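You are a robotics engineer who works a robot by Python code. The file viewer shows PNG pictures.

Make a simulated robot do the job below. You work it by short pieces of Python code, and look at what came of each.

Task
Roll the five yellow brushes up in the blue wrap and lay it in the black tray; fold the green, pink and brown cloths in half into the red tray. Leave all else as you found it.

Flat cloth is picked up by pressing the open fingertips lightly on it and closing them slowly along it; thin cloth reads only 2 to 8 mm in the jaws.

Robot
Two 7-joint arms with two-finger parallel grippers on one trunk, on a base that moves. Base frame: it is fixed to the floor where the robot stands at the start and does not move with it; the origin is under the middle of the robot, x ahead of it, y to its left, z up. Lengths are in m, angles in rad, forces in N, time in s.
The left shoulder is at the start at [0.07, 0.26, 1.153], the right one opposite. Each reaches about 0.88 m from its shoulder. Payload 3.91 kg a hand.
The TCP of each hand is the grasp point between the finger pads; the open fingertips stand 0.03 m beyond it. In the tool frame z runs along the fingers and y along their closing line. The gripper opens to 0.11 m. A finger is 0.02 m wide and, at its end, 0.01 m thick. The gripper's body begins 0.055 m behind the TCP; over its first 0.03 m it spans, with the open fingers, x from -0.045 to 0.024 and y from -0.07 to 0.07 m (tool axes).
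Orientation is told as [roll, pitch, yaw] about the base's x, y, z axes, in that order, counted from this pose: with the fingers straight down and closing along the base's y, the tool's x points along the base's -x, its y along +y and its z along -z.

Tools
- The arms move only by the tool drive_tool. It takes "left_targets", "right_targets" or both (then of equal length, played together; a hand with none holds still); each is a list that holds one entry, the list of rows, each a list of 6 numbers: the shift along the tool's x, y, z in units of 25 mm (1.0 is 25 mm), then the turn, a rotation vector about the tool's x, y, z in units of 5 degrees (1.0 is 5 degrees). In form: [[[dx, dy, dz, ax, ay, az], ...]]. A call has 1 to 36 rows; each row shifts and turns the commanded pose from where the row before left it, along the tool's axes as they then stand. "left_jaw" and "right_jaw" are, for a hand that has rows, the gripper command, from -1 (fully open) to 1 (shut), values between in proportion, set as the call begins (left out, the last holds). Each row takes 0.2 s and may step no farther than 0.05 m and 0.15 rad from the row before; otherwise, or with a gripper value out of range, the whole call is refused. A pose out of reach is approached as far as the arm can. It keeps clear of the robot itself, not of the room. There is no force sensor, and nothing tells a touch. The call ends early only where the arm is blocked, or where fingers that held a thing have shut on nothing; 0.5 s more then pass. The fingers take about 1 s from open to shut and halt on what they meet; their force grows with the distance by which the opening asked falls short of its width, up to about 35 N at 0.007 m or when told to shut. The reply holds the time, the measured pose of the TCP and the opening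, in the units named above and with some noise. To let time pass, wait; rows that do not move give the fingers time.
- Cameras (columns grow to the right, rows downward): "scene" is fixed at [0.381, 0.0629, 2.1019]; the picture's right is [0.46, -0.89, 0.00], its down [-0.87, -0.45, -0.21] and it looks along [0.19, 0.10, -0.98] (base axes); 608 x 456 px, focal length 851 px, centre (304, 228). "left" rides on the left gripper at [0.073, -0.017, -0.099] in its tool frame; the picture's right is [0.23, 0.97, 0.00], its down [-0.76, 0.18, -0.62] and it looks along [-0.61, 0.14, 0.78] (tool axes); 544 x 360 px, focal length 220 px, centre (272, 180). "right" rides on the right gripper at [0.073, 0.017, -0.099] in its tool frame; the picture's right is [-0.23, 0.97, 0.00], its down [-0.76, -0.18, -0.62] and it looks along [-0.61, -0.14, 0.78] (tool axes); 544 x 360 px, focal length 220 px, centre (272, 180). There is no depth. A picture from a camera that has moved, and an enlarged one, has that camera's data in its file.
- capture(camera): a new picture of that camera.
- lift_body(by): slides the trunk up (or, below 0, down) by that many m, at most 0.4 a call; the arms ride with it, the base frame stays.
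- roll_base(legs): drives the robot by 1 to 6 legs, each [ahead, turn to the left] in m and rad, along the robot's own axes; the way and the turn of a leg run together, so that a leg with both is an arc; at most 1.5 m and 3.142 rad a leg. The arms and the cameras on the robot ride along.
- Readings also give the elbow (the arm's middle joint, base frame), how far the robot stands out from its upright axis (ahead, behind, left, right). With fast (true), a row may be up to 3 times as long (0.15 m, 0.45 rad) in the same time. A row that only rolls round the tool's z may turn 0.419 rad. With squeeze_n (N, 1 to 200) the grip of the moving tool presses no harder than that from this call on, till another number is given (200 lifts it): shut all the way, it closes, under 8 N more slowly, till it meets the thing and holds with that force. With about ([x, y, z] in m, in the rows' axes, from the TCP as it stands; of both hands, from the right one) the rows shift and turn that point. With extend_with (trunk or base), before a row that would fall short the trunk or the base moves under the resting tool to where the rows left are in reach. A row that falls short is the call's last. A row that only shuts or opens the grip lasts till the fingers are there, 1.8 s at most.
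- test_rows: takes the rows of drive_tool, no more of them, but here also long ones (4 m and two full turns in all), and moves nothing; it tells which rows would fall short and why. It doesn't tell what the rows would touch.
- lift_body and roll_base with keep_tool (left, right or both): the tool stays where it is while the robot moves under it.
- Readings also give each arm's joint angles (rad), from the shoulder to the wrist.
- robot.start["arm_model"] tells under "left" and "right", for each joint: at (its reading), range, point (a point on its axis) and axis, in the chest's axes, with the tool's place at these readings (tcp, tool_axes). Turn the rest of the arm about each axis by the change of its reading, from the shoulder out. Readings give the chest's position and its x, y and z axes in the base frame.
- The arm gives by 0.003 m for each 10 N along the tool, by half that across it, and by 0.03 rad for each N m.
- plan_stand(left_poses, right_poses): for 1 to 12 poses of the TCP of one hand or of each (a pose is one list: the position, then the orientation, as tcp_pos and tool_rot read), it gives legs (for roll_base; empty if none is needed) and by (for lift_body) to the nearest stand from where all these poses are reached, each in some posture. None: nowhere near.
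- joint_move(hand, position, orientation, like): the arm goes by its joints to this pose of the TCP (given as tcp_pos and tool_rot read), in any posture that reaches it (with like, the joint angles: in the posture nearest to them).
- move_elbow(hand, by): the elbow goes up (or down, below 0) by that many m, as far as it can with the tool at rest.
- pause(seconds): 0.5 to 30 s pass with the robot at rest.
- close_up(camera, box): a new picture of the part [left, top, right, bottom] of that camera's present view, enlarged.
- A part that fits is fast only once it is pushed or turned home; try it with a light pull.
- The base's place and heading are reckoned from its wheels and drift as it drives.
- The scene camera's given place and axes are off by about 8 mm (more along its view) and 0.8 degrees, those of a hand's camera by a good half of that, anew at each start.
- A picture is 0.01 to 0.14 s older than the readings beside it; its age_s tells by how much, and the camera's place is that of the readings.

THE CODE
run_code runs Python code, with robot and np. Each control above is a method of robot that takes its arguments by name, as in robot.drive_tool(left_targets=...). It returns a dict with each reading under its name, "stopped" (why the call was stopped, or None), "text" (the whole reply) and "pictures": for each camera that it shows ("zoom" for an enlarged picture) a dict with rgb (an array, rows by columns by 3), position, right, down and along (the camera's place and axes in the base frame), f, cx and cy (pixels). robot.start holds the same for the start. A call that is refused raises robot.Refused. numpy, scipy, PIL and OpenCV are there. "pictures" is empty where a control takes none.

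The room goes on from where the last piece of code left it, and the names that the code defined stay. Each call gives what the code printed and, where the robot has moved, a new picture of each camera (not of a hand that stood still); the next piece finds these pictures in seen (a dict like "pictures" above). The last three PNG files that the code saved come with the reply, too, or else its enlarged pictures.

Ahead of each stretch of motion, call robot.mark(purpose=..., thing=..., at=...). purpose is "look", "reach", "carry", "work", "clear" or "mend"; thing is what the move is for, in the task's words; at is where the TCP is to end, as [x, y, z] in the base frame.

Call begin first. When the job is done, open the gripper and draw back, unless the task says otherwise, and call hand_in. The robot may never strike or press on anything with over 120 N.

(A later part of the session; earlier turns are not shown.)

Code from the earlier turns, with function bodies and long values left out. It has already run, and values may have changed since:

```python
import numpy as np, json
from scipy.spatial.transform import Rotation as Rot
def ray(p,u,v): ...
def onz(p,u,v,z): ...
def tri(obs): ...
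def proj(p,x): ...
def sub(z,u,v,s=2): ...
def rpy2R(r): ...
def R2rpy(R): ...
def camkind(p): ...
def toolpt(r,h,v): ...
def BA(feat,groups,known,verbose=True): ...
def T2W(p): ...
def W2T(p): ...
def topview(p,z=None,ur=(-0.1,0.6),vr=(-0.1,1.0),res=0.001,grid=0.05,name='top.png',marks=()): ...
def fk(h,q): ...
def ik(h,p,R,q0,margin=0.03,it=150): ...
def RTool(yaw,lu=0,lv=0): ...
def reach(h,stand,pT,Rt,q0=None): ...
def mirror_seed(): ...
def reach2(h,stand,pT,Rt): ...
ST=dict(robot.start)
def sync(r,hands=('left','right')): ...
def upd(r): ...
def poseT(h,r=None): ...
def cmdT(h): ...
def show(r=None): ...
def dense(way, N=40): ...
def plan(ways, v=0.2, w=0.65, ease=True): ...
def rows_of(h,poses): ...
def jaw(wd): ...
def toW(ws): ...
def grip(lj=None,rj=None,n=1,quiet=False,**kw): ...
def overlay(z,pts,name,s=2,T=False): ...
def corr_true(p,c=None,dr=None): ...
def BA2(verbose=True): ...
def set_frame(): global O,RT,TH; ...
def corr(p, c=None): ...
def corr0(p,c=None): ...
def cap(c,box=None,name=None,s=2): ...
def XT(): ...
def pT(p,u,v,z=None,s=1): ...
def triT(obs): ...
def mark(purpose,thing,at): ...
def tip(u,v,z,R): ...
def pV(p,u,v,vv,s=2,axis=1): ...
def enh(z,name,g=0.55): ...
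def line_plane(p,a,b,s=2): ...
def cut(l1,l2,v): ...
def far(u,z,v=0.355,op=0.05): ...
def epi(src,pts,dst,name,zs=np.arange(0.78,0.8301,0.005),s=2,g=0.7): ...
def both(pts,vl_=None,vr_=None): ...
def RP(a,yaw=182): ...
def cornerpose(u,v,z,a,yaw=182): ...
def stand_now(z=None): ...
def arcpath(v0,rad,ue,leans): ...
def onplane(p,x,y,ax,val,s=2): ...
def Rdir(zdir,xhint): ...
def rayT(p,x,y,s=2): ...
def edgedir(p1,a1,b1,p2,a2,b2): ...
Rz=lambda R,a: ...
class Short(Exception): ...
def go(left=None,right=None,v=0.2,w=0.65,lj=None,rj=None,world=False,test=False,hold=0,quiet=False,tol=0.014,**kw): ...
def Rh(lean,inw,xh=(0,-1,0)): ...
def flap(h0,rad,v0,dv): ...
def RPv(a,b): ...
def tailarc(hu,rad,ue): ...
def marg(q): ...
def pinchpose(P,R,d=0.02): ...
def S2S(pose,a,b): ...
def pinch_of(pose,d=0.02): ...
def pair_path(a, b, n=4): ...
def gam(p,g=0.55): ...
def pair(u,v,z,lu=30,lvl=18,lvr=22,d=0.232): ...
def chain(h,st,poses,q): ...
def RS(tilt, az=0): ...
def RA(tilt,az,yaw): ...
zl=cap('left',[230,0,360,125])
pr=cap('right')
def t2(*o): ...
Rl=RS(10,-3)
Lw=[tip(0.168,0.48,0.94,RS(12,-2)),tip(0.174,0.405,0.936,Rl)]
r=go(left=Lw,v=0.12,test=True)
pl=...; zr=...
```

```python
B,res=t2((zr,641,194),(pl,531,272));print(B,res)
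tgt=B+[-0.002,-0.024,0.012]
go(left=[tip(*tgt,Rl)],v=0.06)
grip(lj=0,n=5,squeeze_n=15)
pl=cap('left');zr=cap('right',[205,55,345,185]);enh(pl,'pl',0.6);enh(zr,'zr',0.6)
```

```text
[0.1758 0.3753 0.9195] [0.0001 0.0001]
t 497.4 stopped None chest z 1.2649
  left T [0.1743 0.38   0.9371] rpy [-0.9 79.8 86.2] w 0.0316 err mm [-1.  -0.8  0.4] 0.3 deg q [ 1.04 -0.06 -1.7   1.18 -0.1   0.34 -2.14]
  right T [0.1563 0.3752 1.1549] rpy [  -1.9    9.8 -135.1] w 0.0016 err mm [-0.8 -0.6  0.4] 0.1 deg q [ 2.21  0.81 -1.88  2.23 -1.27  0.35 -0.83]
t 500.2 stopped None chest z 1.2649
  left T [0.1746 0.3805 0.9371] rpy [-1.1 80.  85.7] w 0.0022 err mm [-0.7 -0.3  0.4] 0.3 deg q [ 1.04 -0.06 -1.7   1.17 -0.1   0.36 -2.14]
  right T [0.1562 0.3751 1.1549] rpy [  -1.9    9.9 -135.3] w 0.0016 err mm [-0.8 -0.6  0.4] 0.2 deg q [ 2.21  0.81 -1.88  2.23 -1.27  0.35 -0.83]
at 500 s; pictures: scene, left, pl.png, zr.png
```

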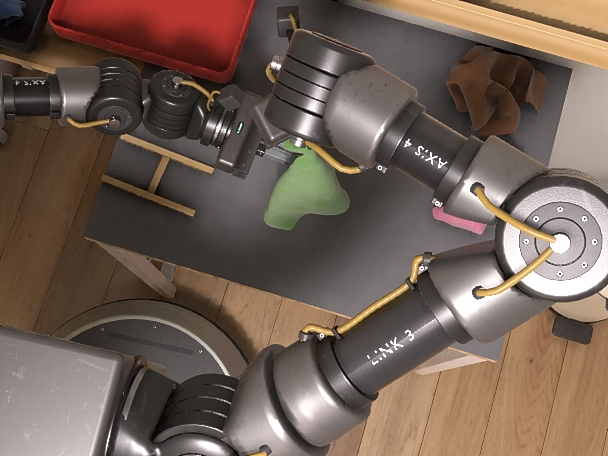

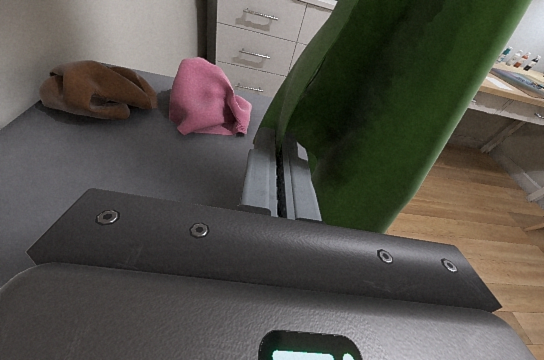

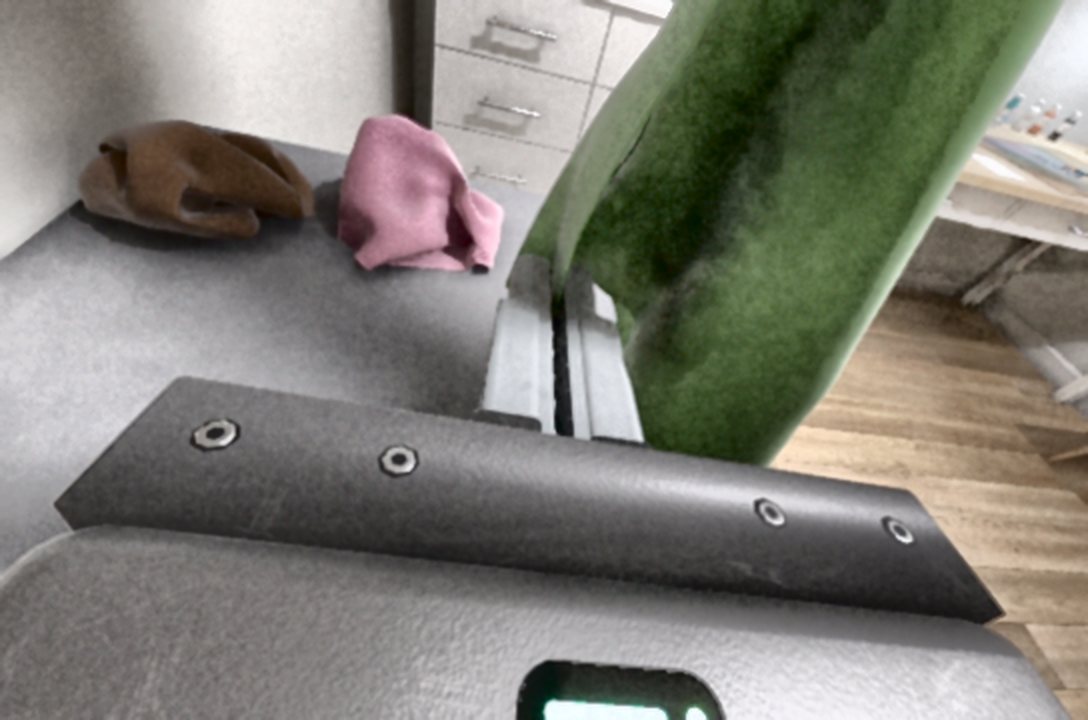

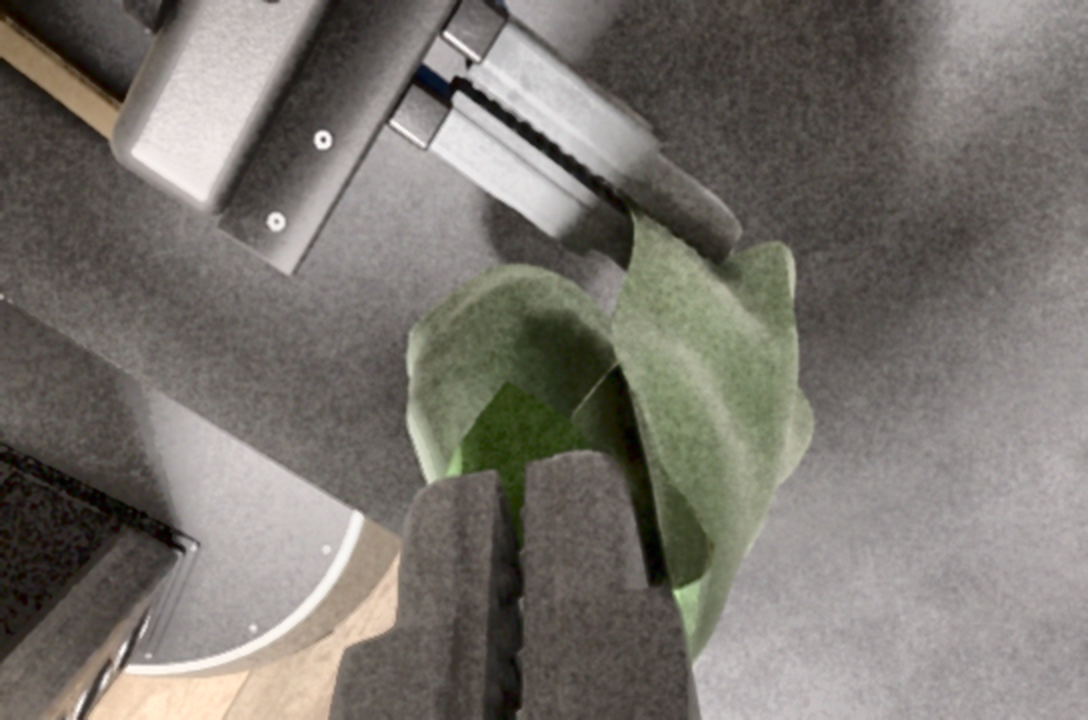

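```python
mark('work','green cloth',(0.16,0.52,1.10))
Rt=[(0.16,0.385,1.12),(0.165,0.395,1.105),(0.17,0.41,1.09),(0.18,0.43,1.08)]
Ro=[RA(14,50,255),RA(20,42,285),RA(28,34,312),RA(35,28,335)]
ph=[22,45,68,90];Lo=[RS(28,2),Rh(22,-45),Rh(28,-30),Rh(32,-18)]
Rw=[tip(*p,R) for p,R in zip(Rt,Ro)]
Lw=[tip(p[0]+du,p[1]+0.192*np.sin(np.radians(a)),p[2]-0.192*np.cos(np.radians(a)),R) for p,a,R,du in zip(Rt,ph,Lo,(0.012,0.008,0.004,0))]
r=go(left=Lw,right=Rw,v=0.12,w=0.55,test=True)
if 'every row' in r['text']:
    go(left=Lw,right=Rw,v=0.12,w=0.55,hold=3);print(W2T(ST['left_elbow']),W2T(ST['right_elbow']))
    pl=cap('left');pr=cap('right');ps=cap('scene',[100,60,330,250]);enh(pl,'pl',0.6);enh(pr,'pr',0.6);enh(ps,'ps',0.8)
```

```text
20 rows: every row is in reach
t 505.1 stopped None chest z 1.2646
  left T [0.1641 0.631  1.1048] rpy [-33.1  15.1  80.3] w 0.0022 err mm [-0.8 -0.3  0.6] 0.2 deg q [ 2.    0.14 -1.83  2.2  -1.08 -0.39 -1.27]
  right T [0.1634 0.422  1.1056] rpy [ 29.2 -19.8 -30.1] w 0.0016 err mm [-1.5  0.1  1. ] 0.4 deg q [ 2.42  0.57 -2.53  2.51 -0.58 -0.45 -2.6 ]
[0.0915 0.9192 1.414 ] [0.036  0.1802 1.494 ]
at 506 s; pictures: scene, right, left, pl.png, pr.png, ps.png
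```

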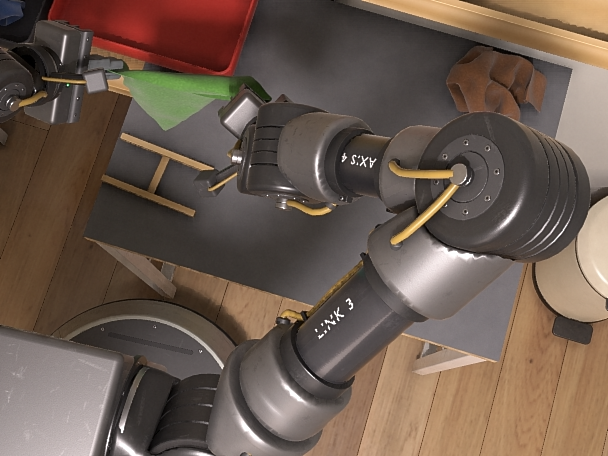

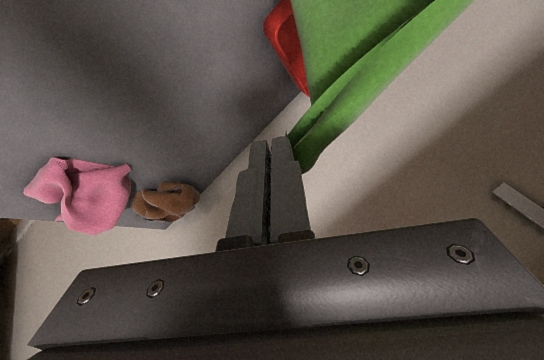

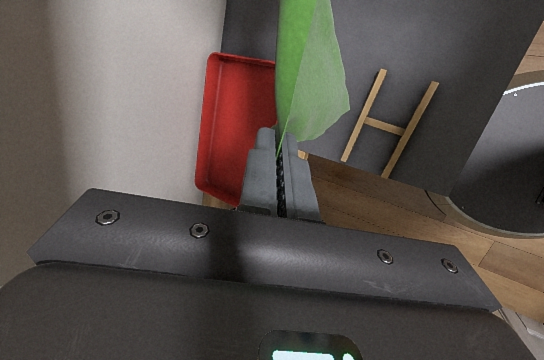

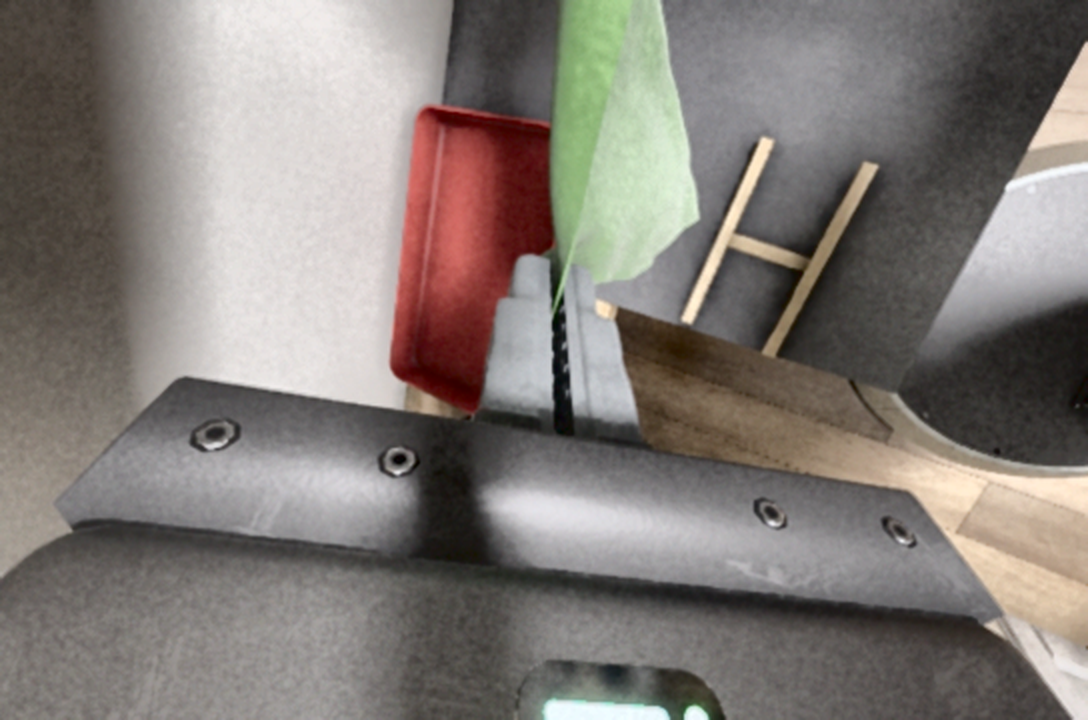

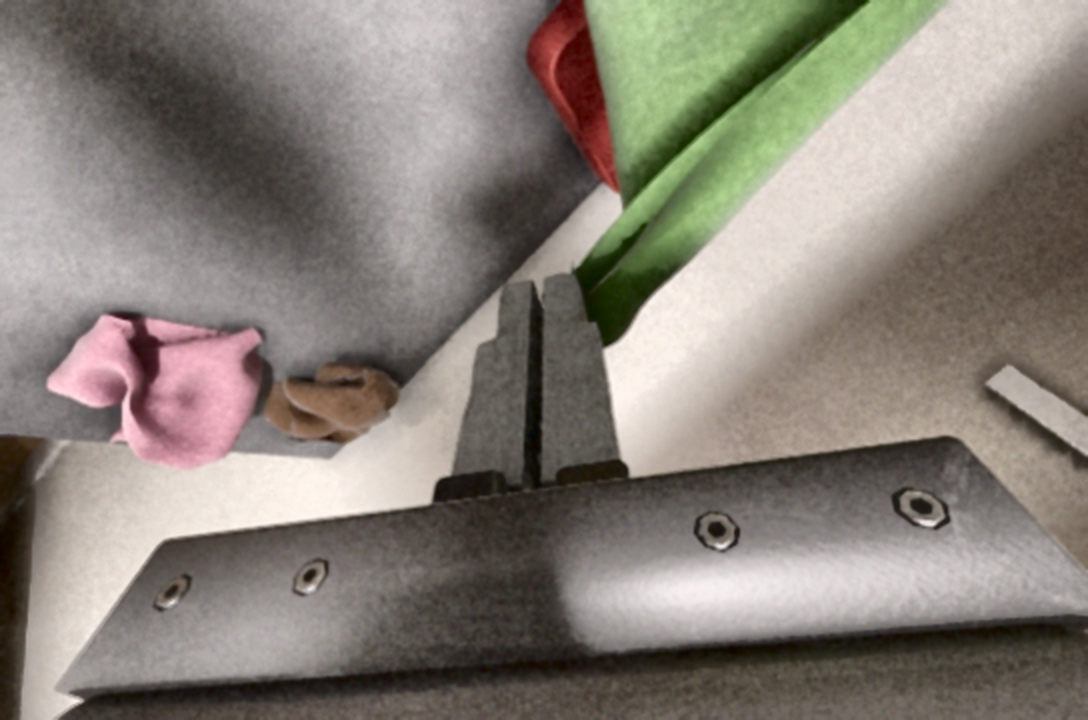

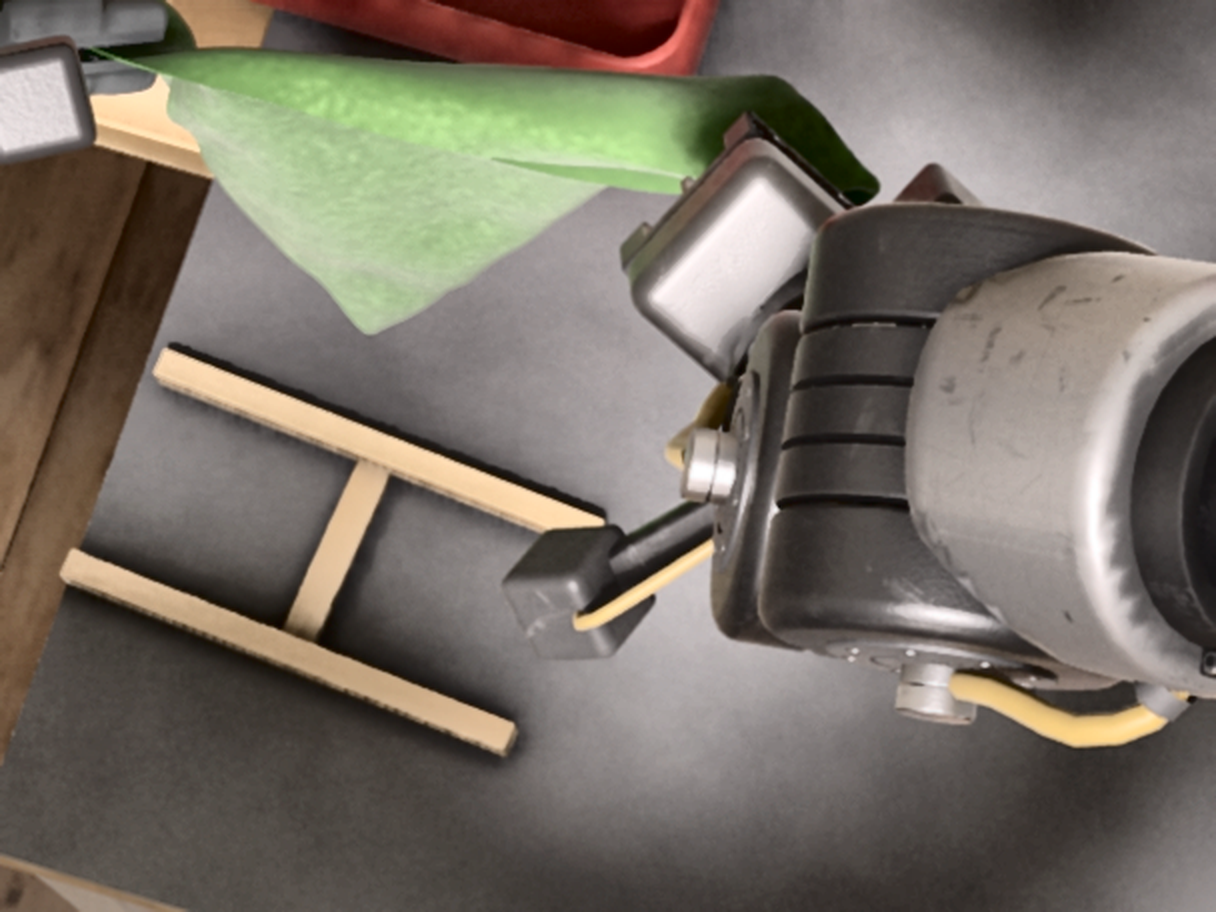

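```python
def minrot(a,b):
    c=np.cross(a,b);s=np.linalg.norm(c);return np.eye(3) if s<1e-9 else Rot.from_rotvec(c/s*np.arctan2(s,a@b)).as_matrix()
def RW(down,az,tw):
    # right tool pointing left, 'down' degrees below level, 'az' toward the far side; tw: twist about v (as a forward lean)
    d,a=np.radians([down,az]);z=np.array([np.sin(a)*np.cos(d),np.cos(a)*np.cos(d),-np.sin(d)])
    R0=Rot.from_euler('y',-tw,degrees=True).as_matrix()@Rdir([0,1,0],[0,0,1]);return minrot(np.array([0,1.,0]),z)@R0
def twist_of(R):
    x=(minrot(R[:,2],np.array([0,1.,0]))@R)[:,0];return np.degrees(np.arctan2(-x[0],x[2]))
print('now',twist_of(poseT('right')[1]),'check',twist_of(Rh(32,18)),twist_of(RW(30,10,60)))
st=stand_now();qR=np.array(ST['right_joint angles'])
for P in[(0.2,0.47,1.07),(0.33,0.585,1.03),(0.44,0.585,0.91)]:
  for down,az in[(0,0),(15,0),(30,0),(45,0),(15,20),(30,20),(15,-15),(30,40)]:
    best=None
    for q0 in([1.1,0.5,-1.7,1.7,0,0.2,-2.9],[0.6,0.6,-1.0,1.9,0,0.5,-2.9],[0.3,0.7,-0.6,1.9,-0.5,0.5,-2.9],[1.6,1.2,-1.1,2.2,-1,0.2,-2.9]):
        for tw in range(0,150,10):
            q,e,el=reach('right',st,*tip(*P,RW(down,az,tw)),q0)
            if e<0.001 and q[6]<-2:
                if best is None or tw<best[0]: best=(tw,q,el)
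                break
    print(P,down,az,None if best is None else (best[0],np.round(best[1],2),np.round(best[2],2)))
```

```text
now 91.99843049973228 check -148.0 59.99999999999999
(0.2, 0.47, 1.07) 0 0 (0, array([ 1.06,  1.09, -1.49,  1.84, -0.01,  0.75, -2.01]), array([-0.01,  0.04,  1.17]))
(0.2, 0.47, 1.07) 15 0 (0, array([ 1.29,  1.11, -1.57,  1.93, -0.28,  0.59, -2.01]), array([-0.  ,  0.04,  1.21]))
(0.2, 0.47, 1.07) 30 0 (0, array([ 1.12,  1.02, -1.04,  1.97, -0.89,  0.41, -2.04]), array([0.01, 0.06, 1.18]))
(0.2, 0.47, 1.07) 45 0 (10, array([ 1.7 ,  0.97, -1.69,  2.02, -0.78,  0.36, -2.03]), array([0.04, 0.07, 1.29]))
(0.2, 0.47, 1.07) 15 20 (0, array([ 0.46,  0.98, -0.44,  2.18, -0.71,  0.09, -2.03]), array([-0.07,  0.05,  1.08]))
(0.2, 0.47, 1.07) 30 20 (10, array([ 1.01,  1.1 , -0.98,  2.22, -0.74, -0.  , -2.01]), array([-0.02,  0.04,  1.18]))
(0.2, 0.47, 1.07) 15 -15 (0, array([ 1.39,  0.98, -1.64,  1.72, -0.44,  0.91, -2.13]), array([0.04, 0.07, 1.22]))
(0.2, 0.47, 1.07) 30 40 (20, array([ 1.46,  1.13, -1.65,  2.43, -0.43, -0.51, -2.01]), array([-0.  ,  0.04,  1.24]))
(0.33, 0.585, 1.03) 0 0 (0, array([ 1.11,  0.6 , -1.43,  1.26, -0.13,  0.84, -2.06]), array([0.09, 0.18, 1.12]))
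(0.33, 0.585, 1.03) 15 0 (0, array([ 1.28,  0.63, -1.54,  1.36, -0.33,  0.67, -2.06]), array([0.11, 0.18, 1.17]))
(0.33, 0.585, 1.03) 30 0 (0, array([ 1.45,  0.6 , -1.62,  1.41, -0.55,  0.54, -2.04]), array([0.13, 0.19, 1.22]))
(0.33, 0.585, 1.03) 45 0 (0, array([ 1.59,  0.51, -1.69,  1.4 , -0.77,  0.44, -2.  ]), array([0.14, 0.22, 1.27]))
(0.33, 0.585, 1.03) 15 20 (0, array([ 0.93,  0.68, -1.02,  1.67, -0.51,  0.09, -2.14]), array([0.06, 0.15, 1.09]))
(0.33, 0.585, 1.03) 30 20 (0, array([ 1.12,  0.65, -1.09,  1.68, -0.78, -0.04, -2.03]), array([0.09, 0.17, 1.14]))
(0.33, 0.585, 1.03) 15 -15 (0, array([ 1.38,  0.47, -1.68,  1.02, -0.44,  1.09, -2.19]), array([0.14, 0.23, 1.2 ]))
(0.33, 0.585, 1.03) 30 40 (10, array([ 1.05,  0.63, -1.07,  1.9 , -0.72, -0.52, -2.06]), array([0.09, 0.17, 1.12]))
(0.44, 0.585, 0.91) 0 0 None
(0.44, 0.585, 0.91) 15 0 None
(0.44, 0.585, 0.91) 30 0 None
(0.44, 0.585, 0.91) 45 0 (10, array([ 1.35,  0.01, -2.23,  0.2 , -0.26,  1.16, -2.11]), array([0.15, 0.4 , 1.16]))
(0.44, 0.585, 0.91) 15 20 (0, array([ 1.09,  0.39, -1.49,  0.83, -0.15,  0.63, -2.15]), array([0.12, 0.26, 1.1 ]))
(0.44, 0.585, 0.91) 30 20 (0, array([ 1.24,  0.39, -1.61,  0.92, -0.36,  0.45, -2.15]), array([0.13, 0.26, 1.14]))
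(0.44, 0.585, 0.91) 15 -15 None
(0.44, 0.585, 0.91) 30 40 (0, array([ 1.14,  0.48, -1.5 ,  1.26, -0.27, -0.1 , -2.07]), array([0.12, 0.23, 1.12]))
at 506 s; pictures: none, as the robot has not moved
```

```python
mark('carry','green cloth',(0.22,0.69,1.09))
Rt=[(0.188,0.465,1.078),(0.197,0.505,1.075),(0.208,0.545,1.072),(0.22,0.588,1.07)]
Ro=[RA(35,28,275),RA(35,28,215),RA(36,29,155),Rh(32,18)]
dv=[0.192,0.193,0.196,0.200]
Rw=[tip(*p,R) for p,R in zip(Rt,Ro)];Lw=[tip(p[0],p[1]+d,p[2],Rh(32,-18)) for p,d in zip(Rt,dv)]
r=go(left=Lw,right=Rw,v=0.12,w=0.7,test=True)
if 'every row' in r['text']:
    go(left=Lw,right=Rw,v=0.12,w=0.7,hold=2);print(W2T(ST['left_elbow']),W2T(ST['right_elbow']))
    pl=cap('left');pr=cap('right');ps=cap('scene',[0,0,240,200]);enh(pl,'pl',0.6);enh(pr,'pr',0.6);enh(ps,'ps',0.8)
```

```text
31 rows: every row is in reach
STOPPED/SHORT stopped in row 10 (right hand): the held thing left the tool; the commanded pose is now the measured one ['stopped in row 10 (right hand): the held thing left the tool; the commanded pose is now the measured one']
t 508.1 stopped stopped in row 10 (right hand): the held thing left the tool; the commanded pose is now the measured one chest z 1.2649
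  left T [0.1745 0.6757 1.1018] rpy [-33.1  15.2  80.3] w 0.0022 err mm [ -30.3 -121.5    7.6] 0.2 deg q [ 1.98  0.28 -1.84  2.24 -1.05 -0.4  -1.38]
  right T [0.1731 0.4662 1.1025] rpy [ 29.9  19.3 -92.1] w 0.0 err mm [ -31.8 -112.5    8.3] 168.2 deg q [ 2.22  0.52 -2.21  2.47 -0.87 -0.45 -1.15]
Traceback (most recent call last):
  File "code185", line 8, in <module>
    go(left=Lw,right=Rw,v=0.12,w=0.7,hold=2);print(W2T(ST['left_elbow']),W2T(ST['right_elbow']))
    ~~^^^^^^^^^^^^^^^^^^^^^^^^^^^^^^^^^^^^^^
  File "code122", line 17, in go
    print('STOPPED/SHORT',r['stopped'],[l for l in r['text'].split('\n') if 'row' in l or 'short' in l]);show();sync(r,list(pl));raise Short()
                                                                                                                                 ^^^^^^^^^^^^^
Short
at 508 s; pictures: scene, right, left
```

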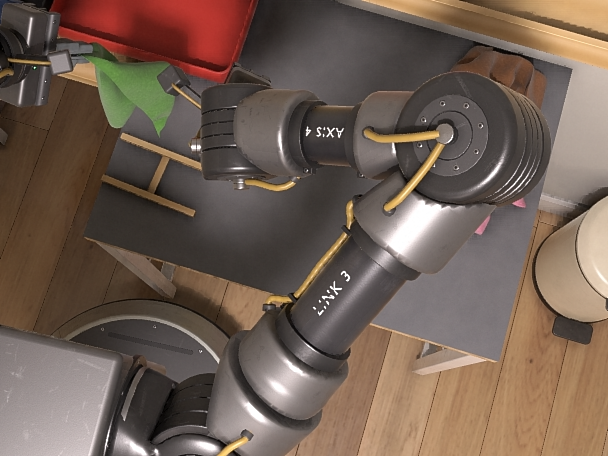

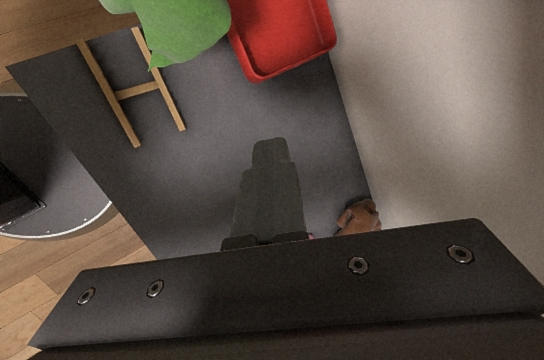

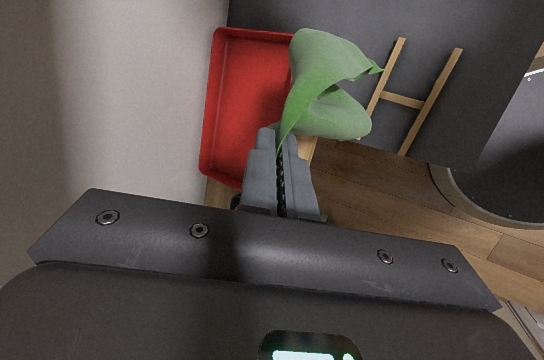

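```python
robot.pause(seconds=1.5)
pl=cap('left');zl=cap('left',[250,10,410,160]);zr=cap('right',[80,0,260,120]);ps=cap('scene',[40,20,220,170]);enh(zl,'zl',0.8);enh(zr,'zr',0.7);enh(ps,'ps',0.8)
```

```text
at 514 s; pictures: scene, zl.png, zr.png, ps.png
```

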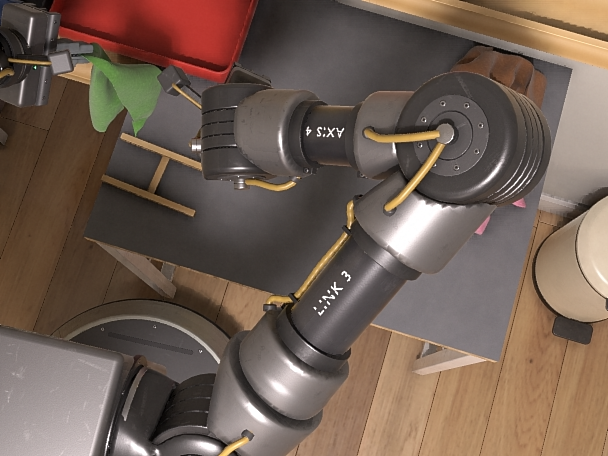

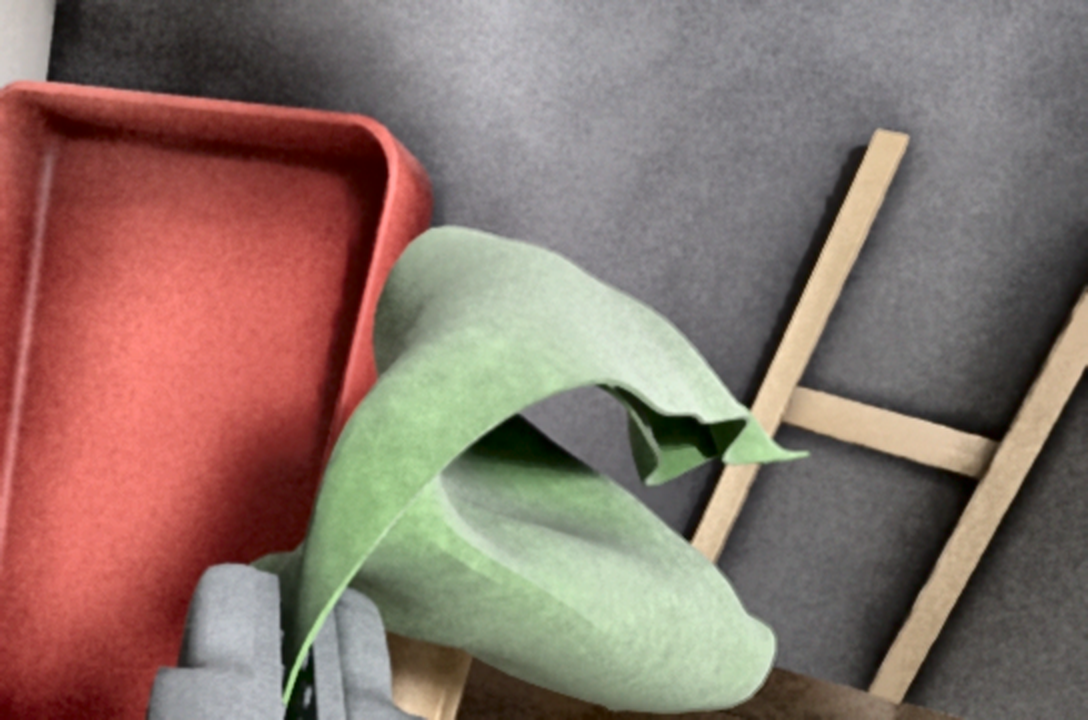

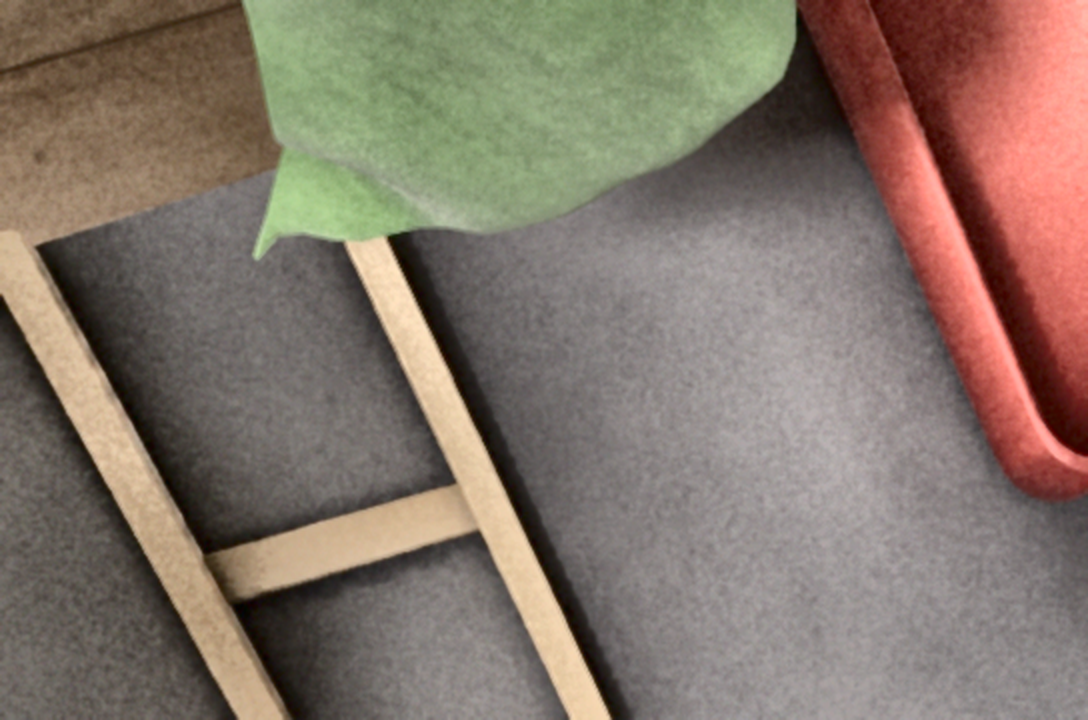

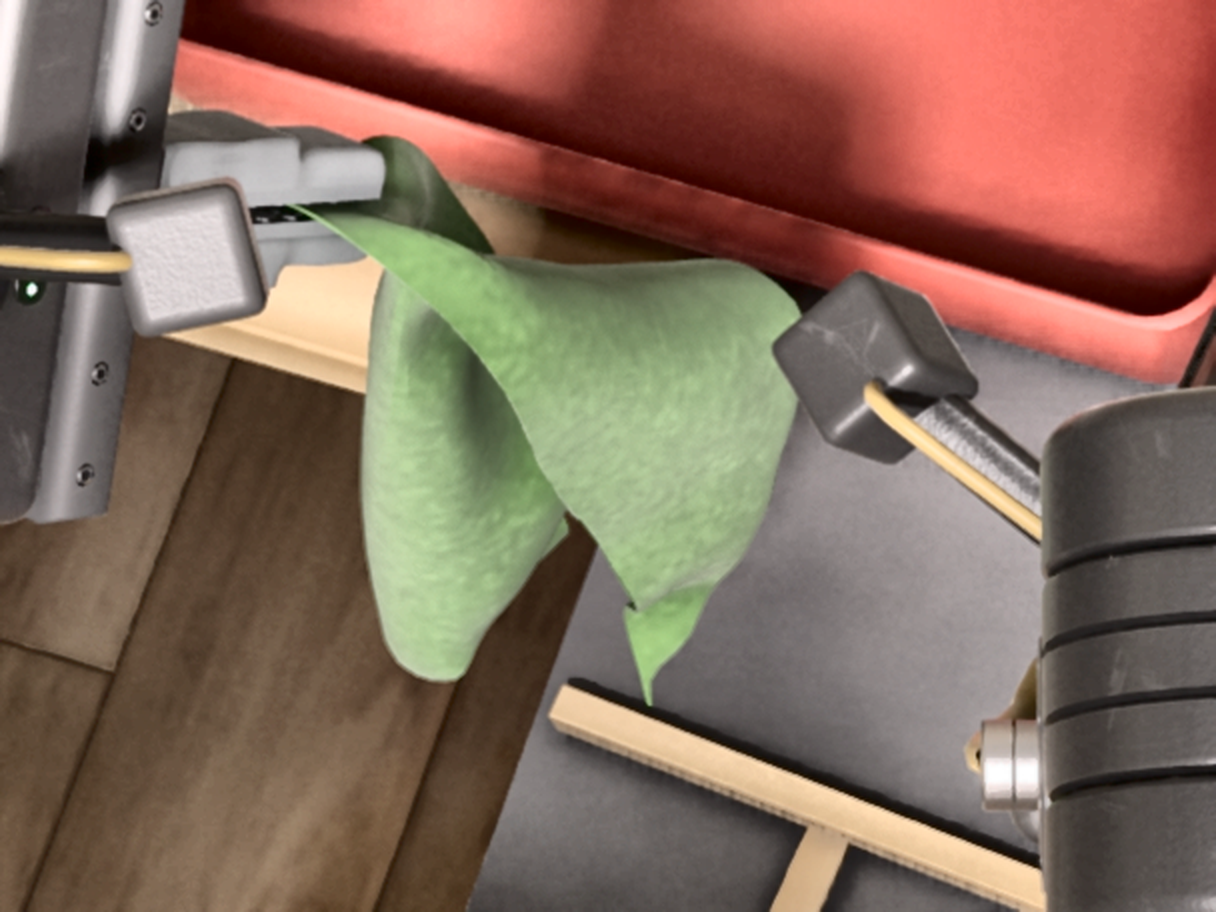

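```python
print('A',t2((zl,806,455),(zr,257,259),(ps,650,704)))
print('kink',t2((zl,745,418),(zr,278,145),(ps,632,605)))
print('kink2',t2((zl,722,462),(zr,285,148),(ps,626,608)))
print('fold bottom',t2((zl,435,228),(zr,785,75),(ps,745,265)))
for z in(0.82,0.84,0.86,0.88): print(z,pT(zl,650,485,z,2),pT(zr,480,232,z,2),pT(ps,725,575,z,2))
print('tip',poseT('left')[0]+0.03*poseT('left')[1][:,2])
```

```text
A (array([0.1428, 0.6155, 0.9127]), array([0.0034, 0.0017, 0.0046]))
kink (array([0.1547, 0.6146, 0.9522]), array([0.0025, 0.0022, 0.0038]))
kink2 (array([0.1575, 0.6219, 0.9333]), array([0.0029, 0.0036, 0.0051]))
fold bottom (array([0.2243, 0.597 , 0.9851]), array([0.0057, 0.0078, 0.0126]))
0.82 [0.1868 0.6295 0.82  ] [0.188  0.6401 0.82  ] [0.2086 0.6318 0.82  ]
0.84 [0.1838 0.6301 0.84  ] [0.1858 0.6332 0.84  ] [0.2031 0.6263 0.84  ]
0.86 [0.1809 0.6306 0.86  ] [0.1836 0.6264 0.86  ] [0.1975 0.6209 0.86  ]
0.88 [0.1779 0.6312 0.88  ] [0.1813 0.6195 0.88  ] [0.1919 0.6154 0.88  ]
tip [0.1896 0.6665 1.0776]
at 514 s; pictures: none, as the robot has not moved
```

```python
mark('mend','green cloth',(0.17,0.58,0.96))
def RSr(tilt,az=0):  # right hand sideways, pointing left, camera up; az>0 turns the fingers toward +u
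    t,a=np.radians([tilt,az]);return Rdir([np.sin(a)*np.cos(t),np.cos(a)*np.cos(t),-np.sin(t)],[0,0,1] if tilt<60 else [np.sin(a),np.cos(a),0])
def Rr(lean,inw): return Rh(lean,inw,(0,1,0))   # right hand, camera on the inner side
Lw=[tip(0.193,0.665,1.10,RA(32,-22,98)),tip(0.197,0.662,1.118,RA(27,-12,116)),tip(0.20,0.66,1.122,RA(22,0,135))]
Rw=[tip(0.18,0.465,1.05,Rr(32,35)),tip(0.165,0.475,1.0,RSr(32,24)),tip(0.155,0.50,0.968,RSr(12,20))]
r=go(left=Lw,right=Rw,v=0.12,w=0.55,test=True)
if 'every row' in r['text']:
    go(left=Lw,right=Rw,v=0.12,w=0.5,rj=0.036,hold=6);print(W2T(ST['left_elbow']),W2T(ST['right_elbow']))
    robot.pause(seconds=2)
    zl=cap('left',[200,0,400,160]);pr=cap('right');ps=cap('scene',[40,20,220,170]);enh(zl,'zl',0.8);enh(pr,'pr',0.7);enh(ps,'ps',0.8)
```

```text
15 rows: every row is in reach
t 518.7 stopped None chest z 1.2647
  left T [0.1885 0.6589 1.1504] rpy [-16.2  15.1 132.5] w 0.0022 err mm [-0.3 -1.1  0.6] 0.4 deg q [ 2.17  0.05 -1.85  1.93 -1.22  0.1  -0.56]
  right T [0.1446 0.4714 0.9741] rpy [   1.4   78.  -108.7] w 0.036 err mm [-0.4 -1.  -0.1] 0.3 deg q [ 1.19  1.06 -2.09  2.13  0.39  0.07 -2.19]
[0.0646 0.8807 1.471 ] [-0.003   0.0482  1.173 ]
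at 521 s; pictures: scene, right, left, zl.png, pr.png, ps.png
```

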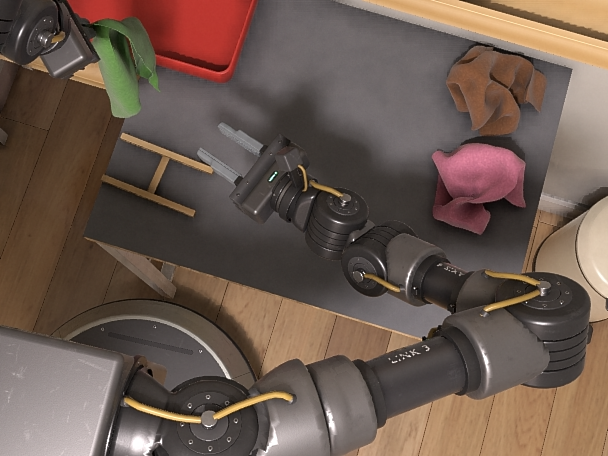

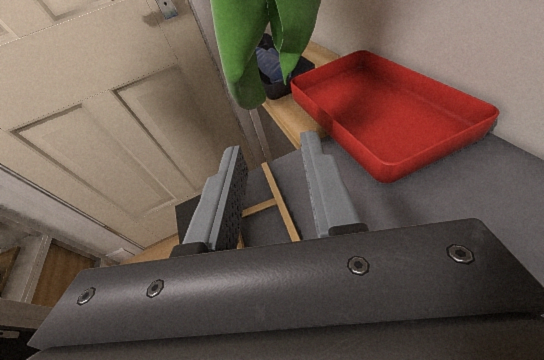

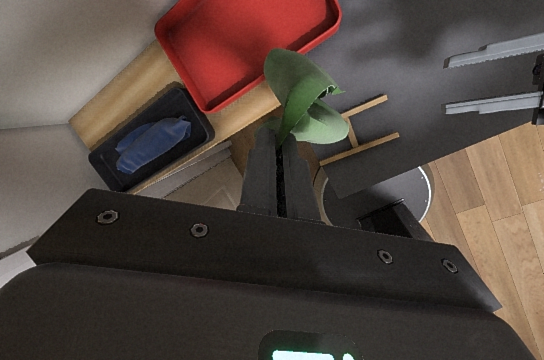

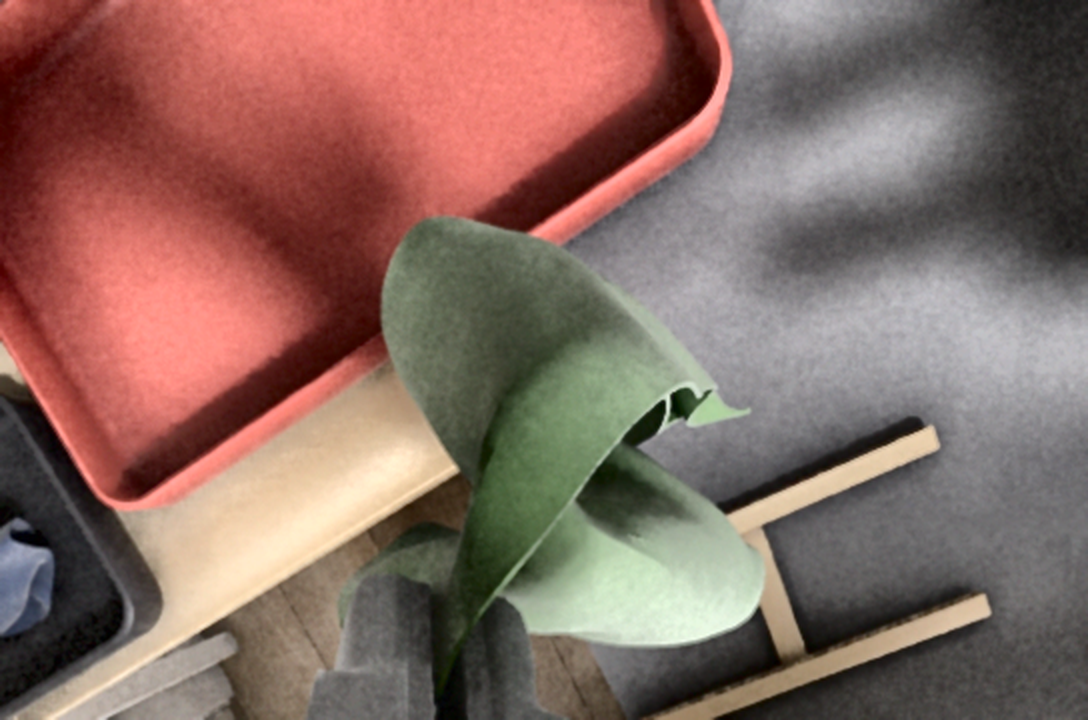

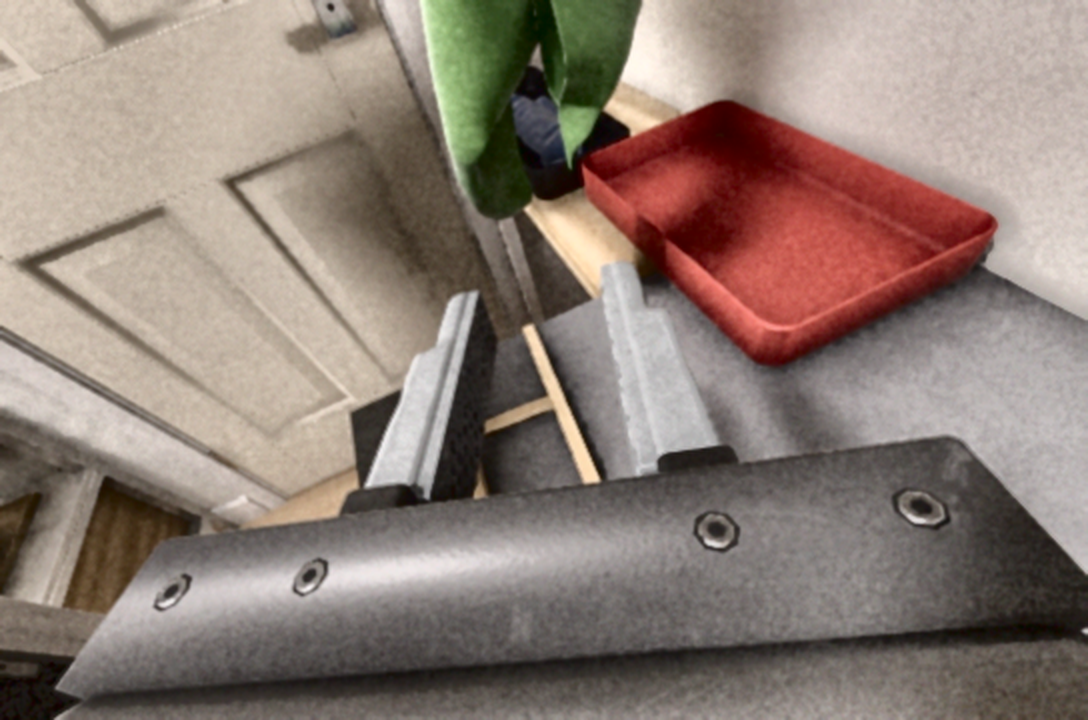

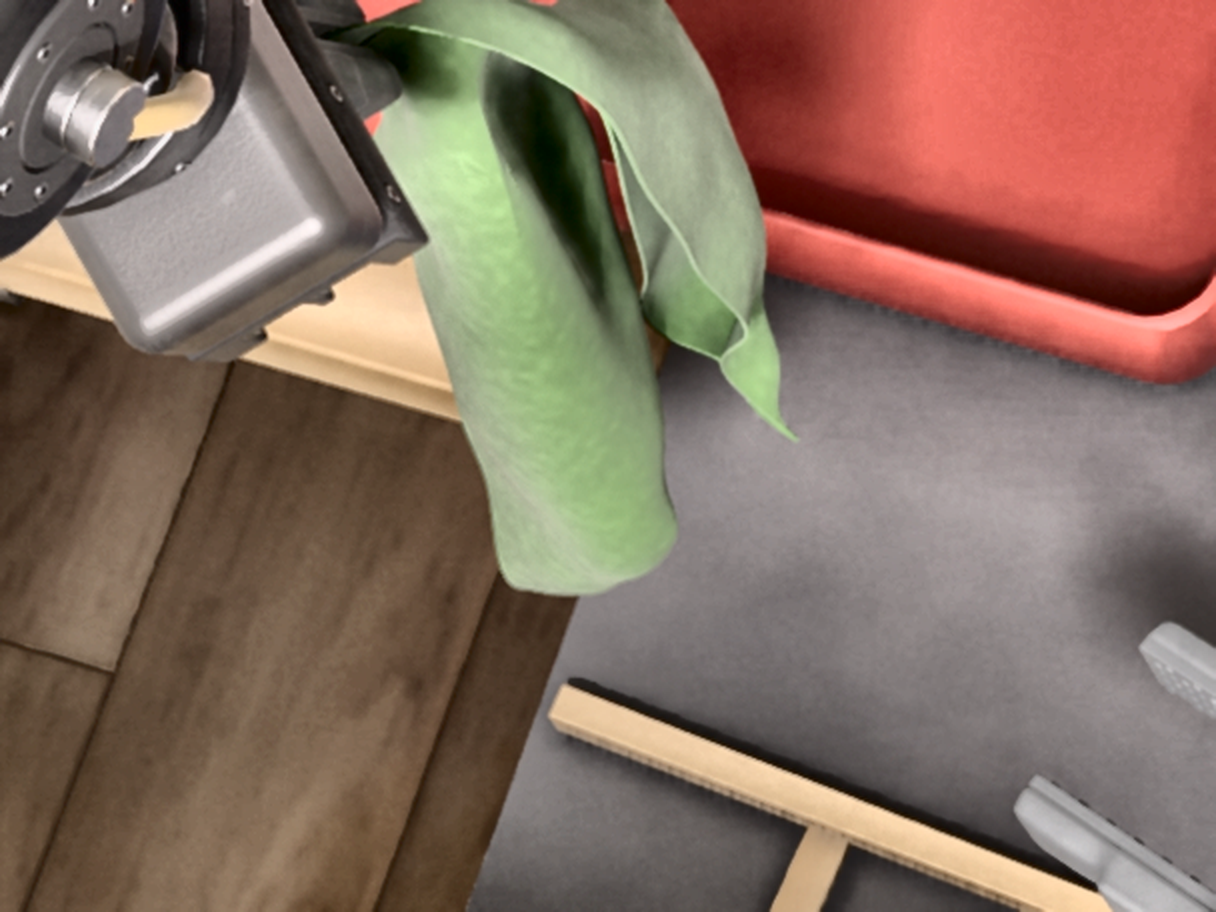

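```python
zl=cap('left',[280,40,380,130]);zr=cap('right',[220,0,340,100]);ps2=cap('scene',[110,30,190,110]);enh(zl,'zl',0.8);enh(zr,'zr',0.7);enh(ps2,'ps',0.8)
```

```text
at 521 s; pictures: zl.png, zr.png, ps.png
```

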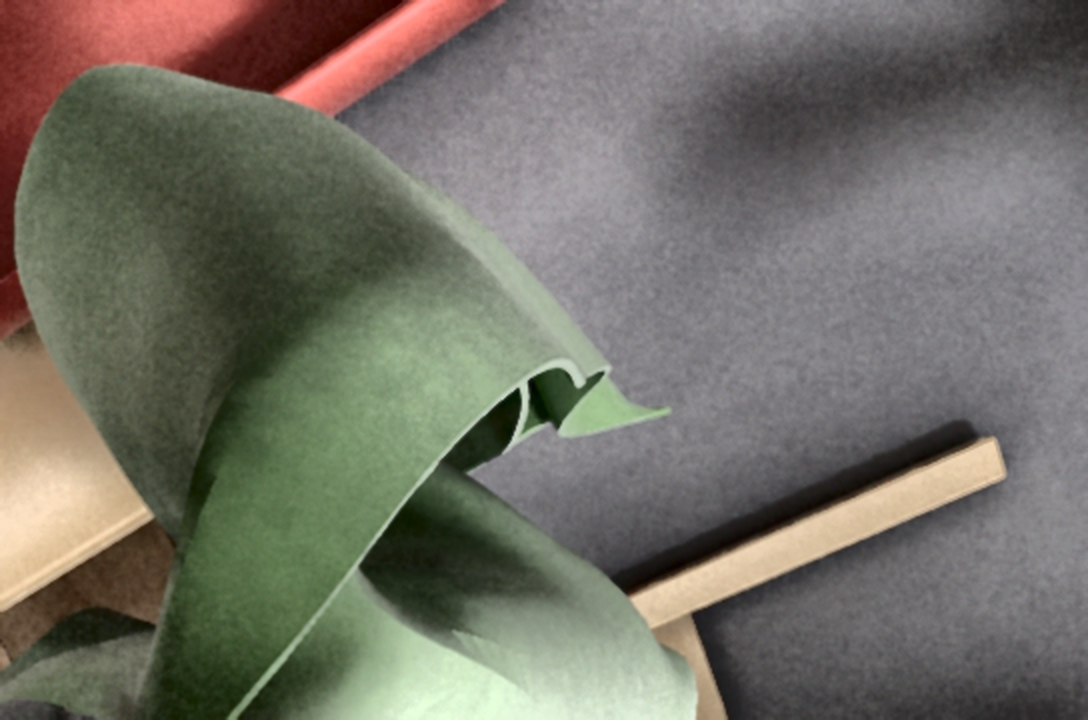

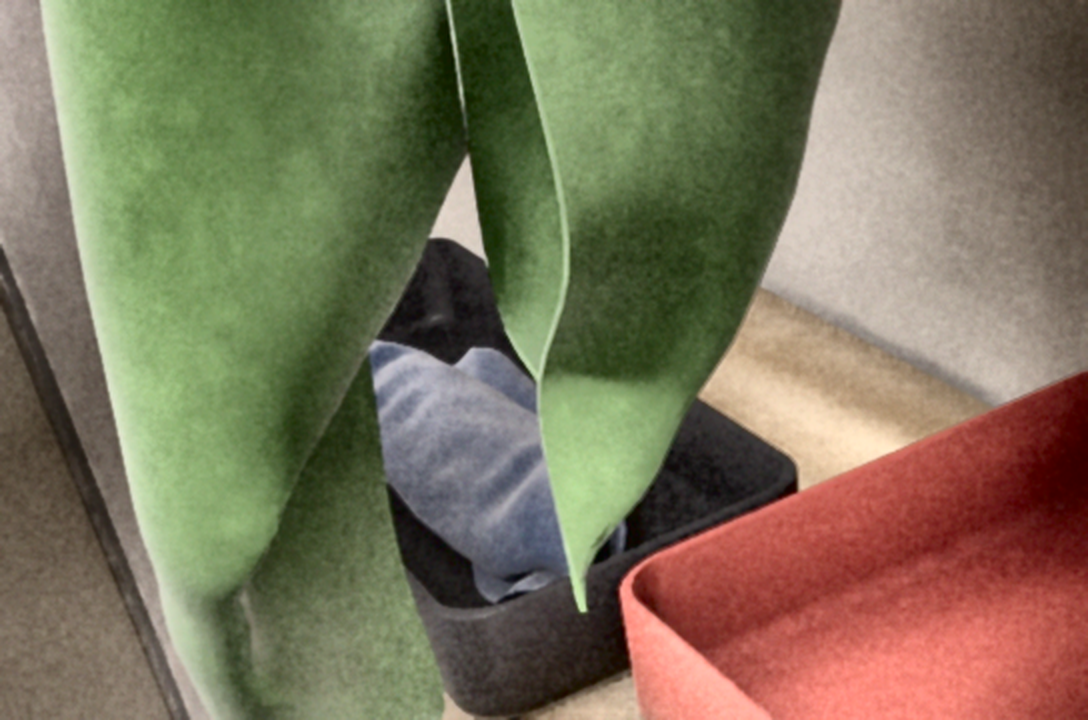

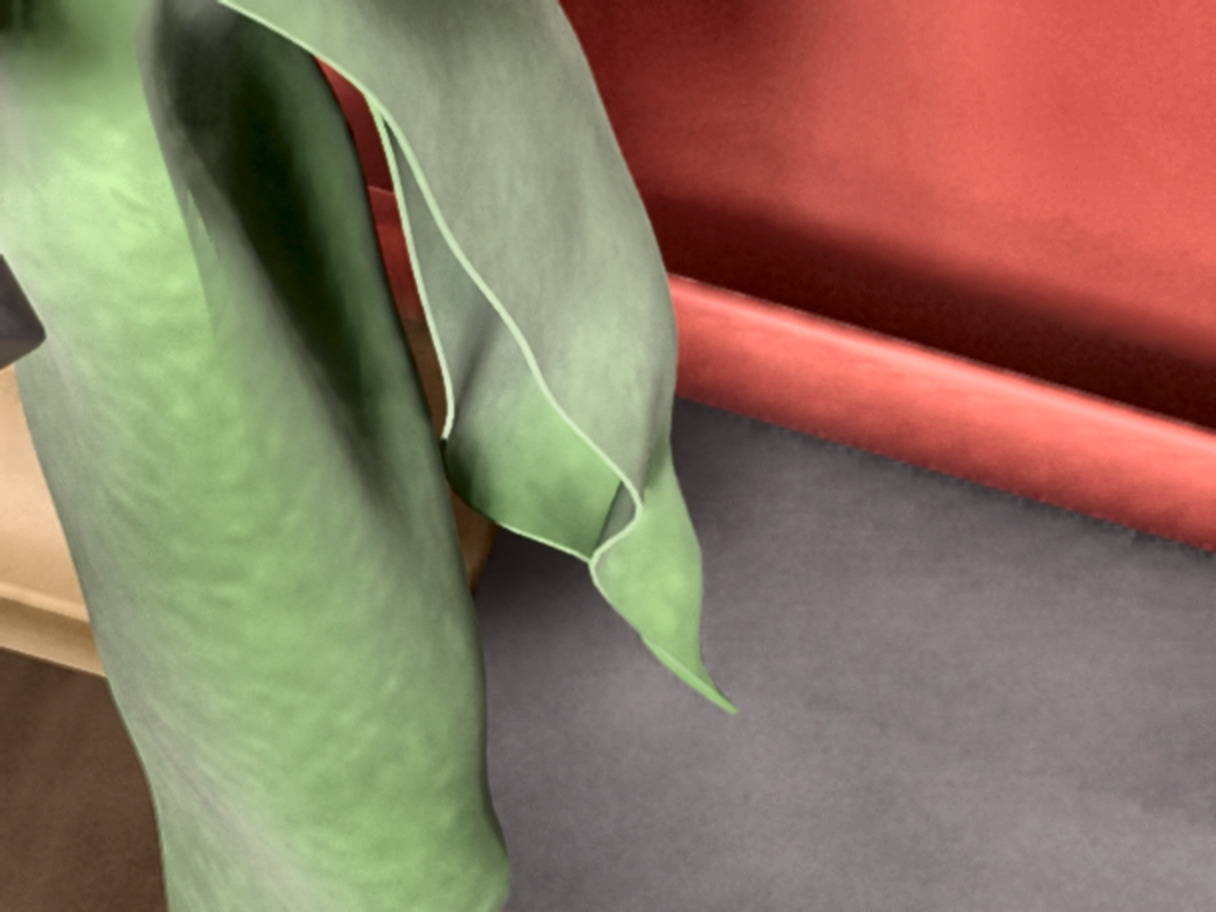

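```python
print('A',t2((zl,668,411),(zr,583,611),(ps2,736,712)))
print('kink',t2((zl,560,434),(zr,540,378),(ps2,593,562)))
print('edge junction',t2((zl,525,385),(ps2,385,120)))
for vv in(0.66,0.68,0.70): print('lowest',onplane(pr,497,217,1,vv),onplane(pr,470,165,1,vv))
p3=cap('scene',[80,0,170,70]);enh(p3,'p3',0.8)
zl2=cap('left',[240,85,360,175]);enh(zl2,'zl2',0.6)
```

```text
A (array([0.2045, 0.5901, 0.9567]), array([0.0019, 0.0007, 0.0026]))
kink (array([0.2102, 0.6067, 0.9799]), array([0.0023, 0.0007, 0.0029]))
edge junction (array([0.2158, 0.6129, 1.0948]), array([0.0032, 0.0032]))
lowest [0.1718 0.66   0.9079] [0.1668 0.66   0.9462]
lowest [0.1746 0.68   0.896 ] [0.1691 0.68   0.9373]
lowest [0.1774 0.7    0.8841] [0.1715 0.7    0.9283]
at 521 s; pictures: p3.png, zl2.png
```

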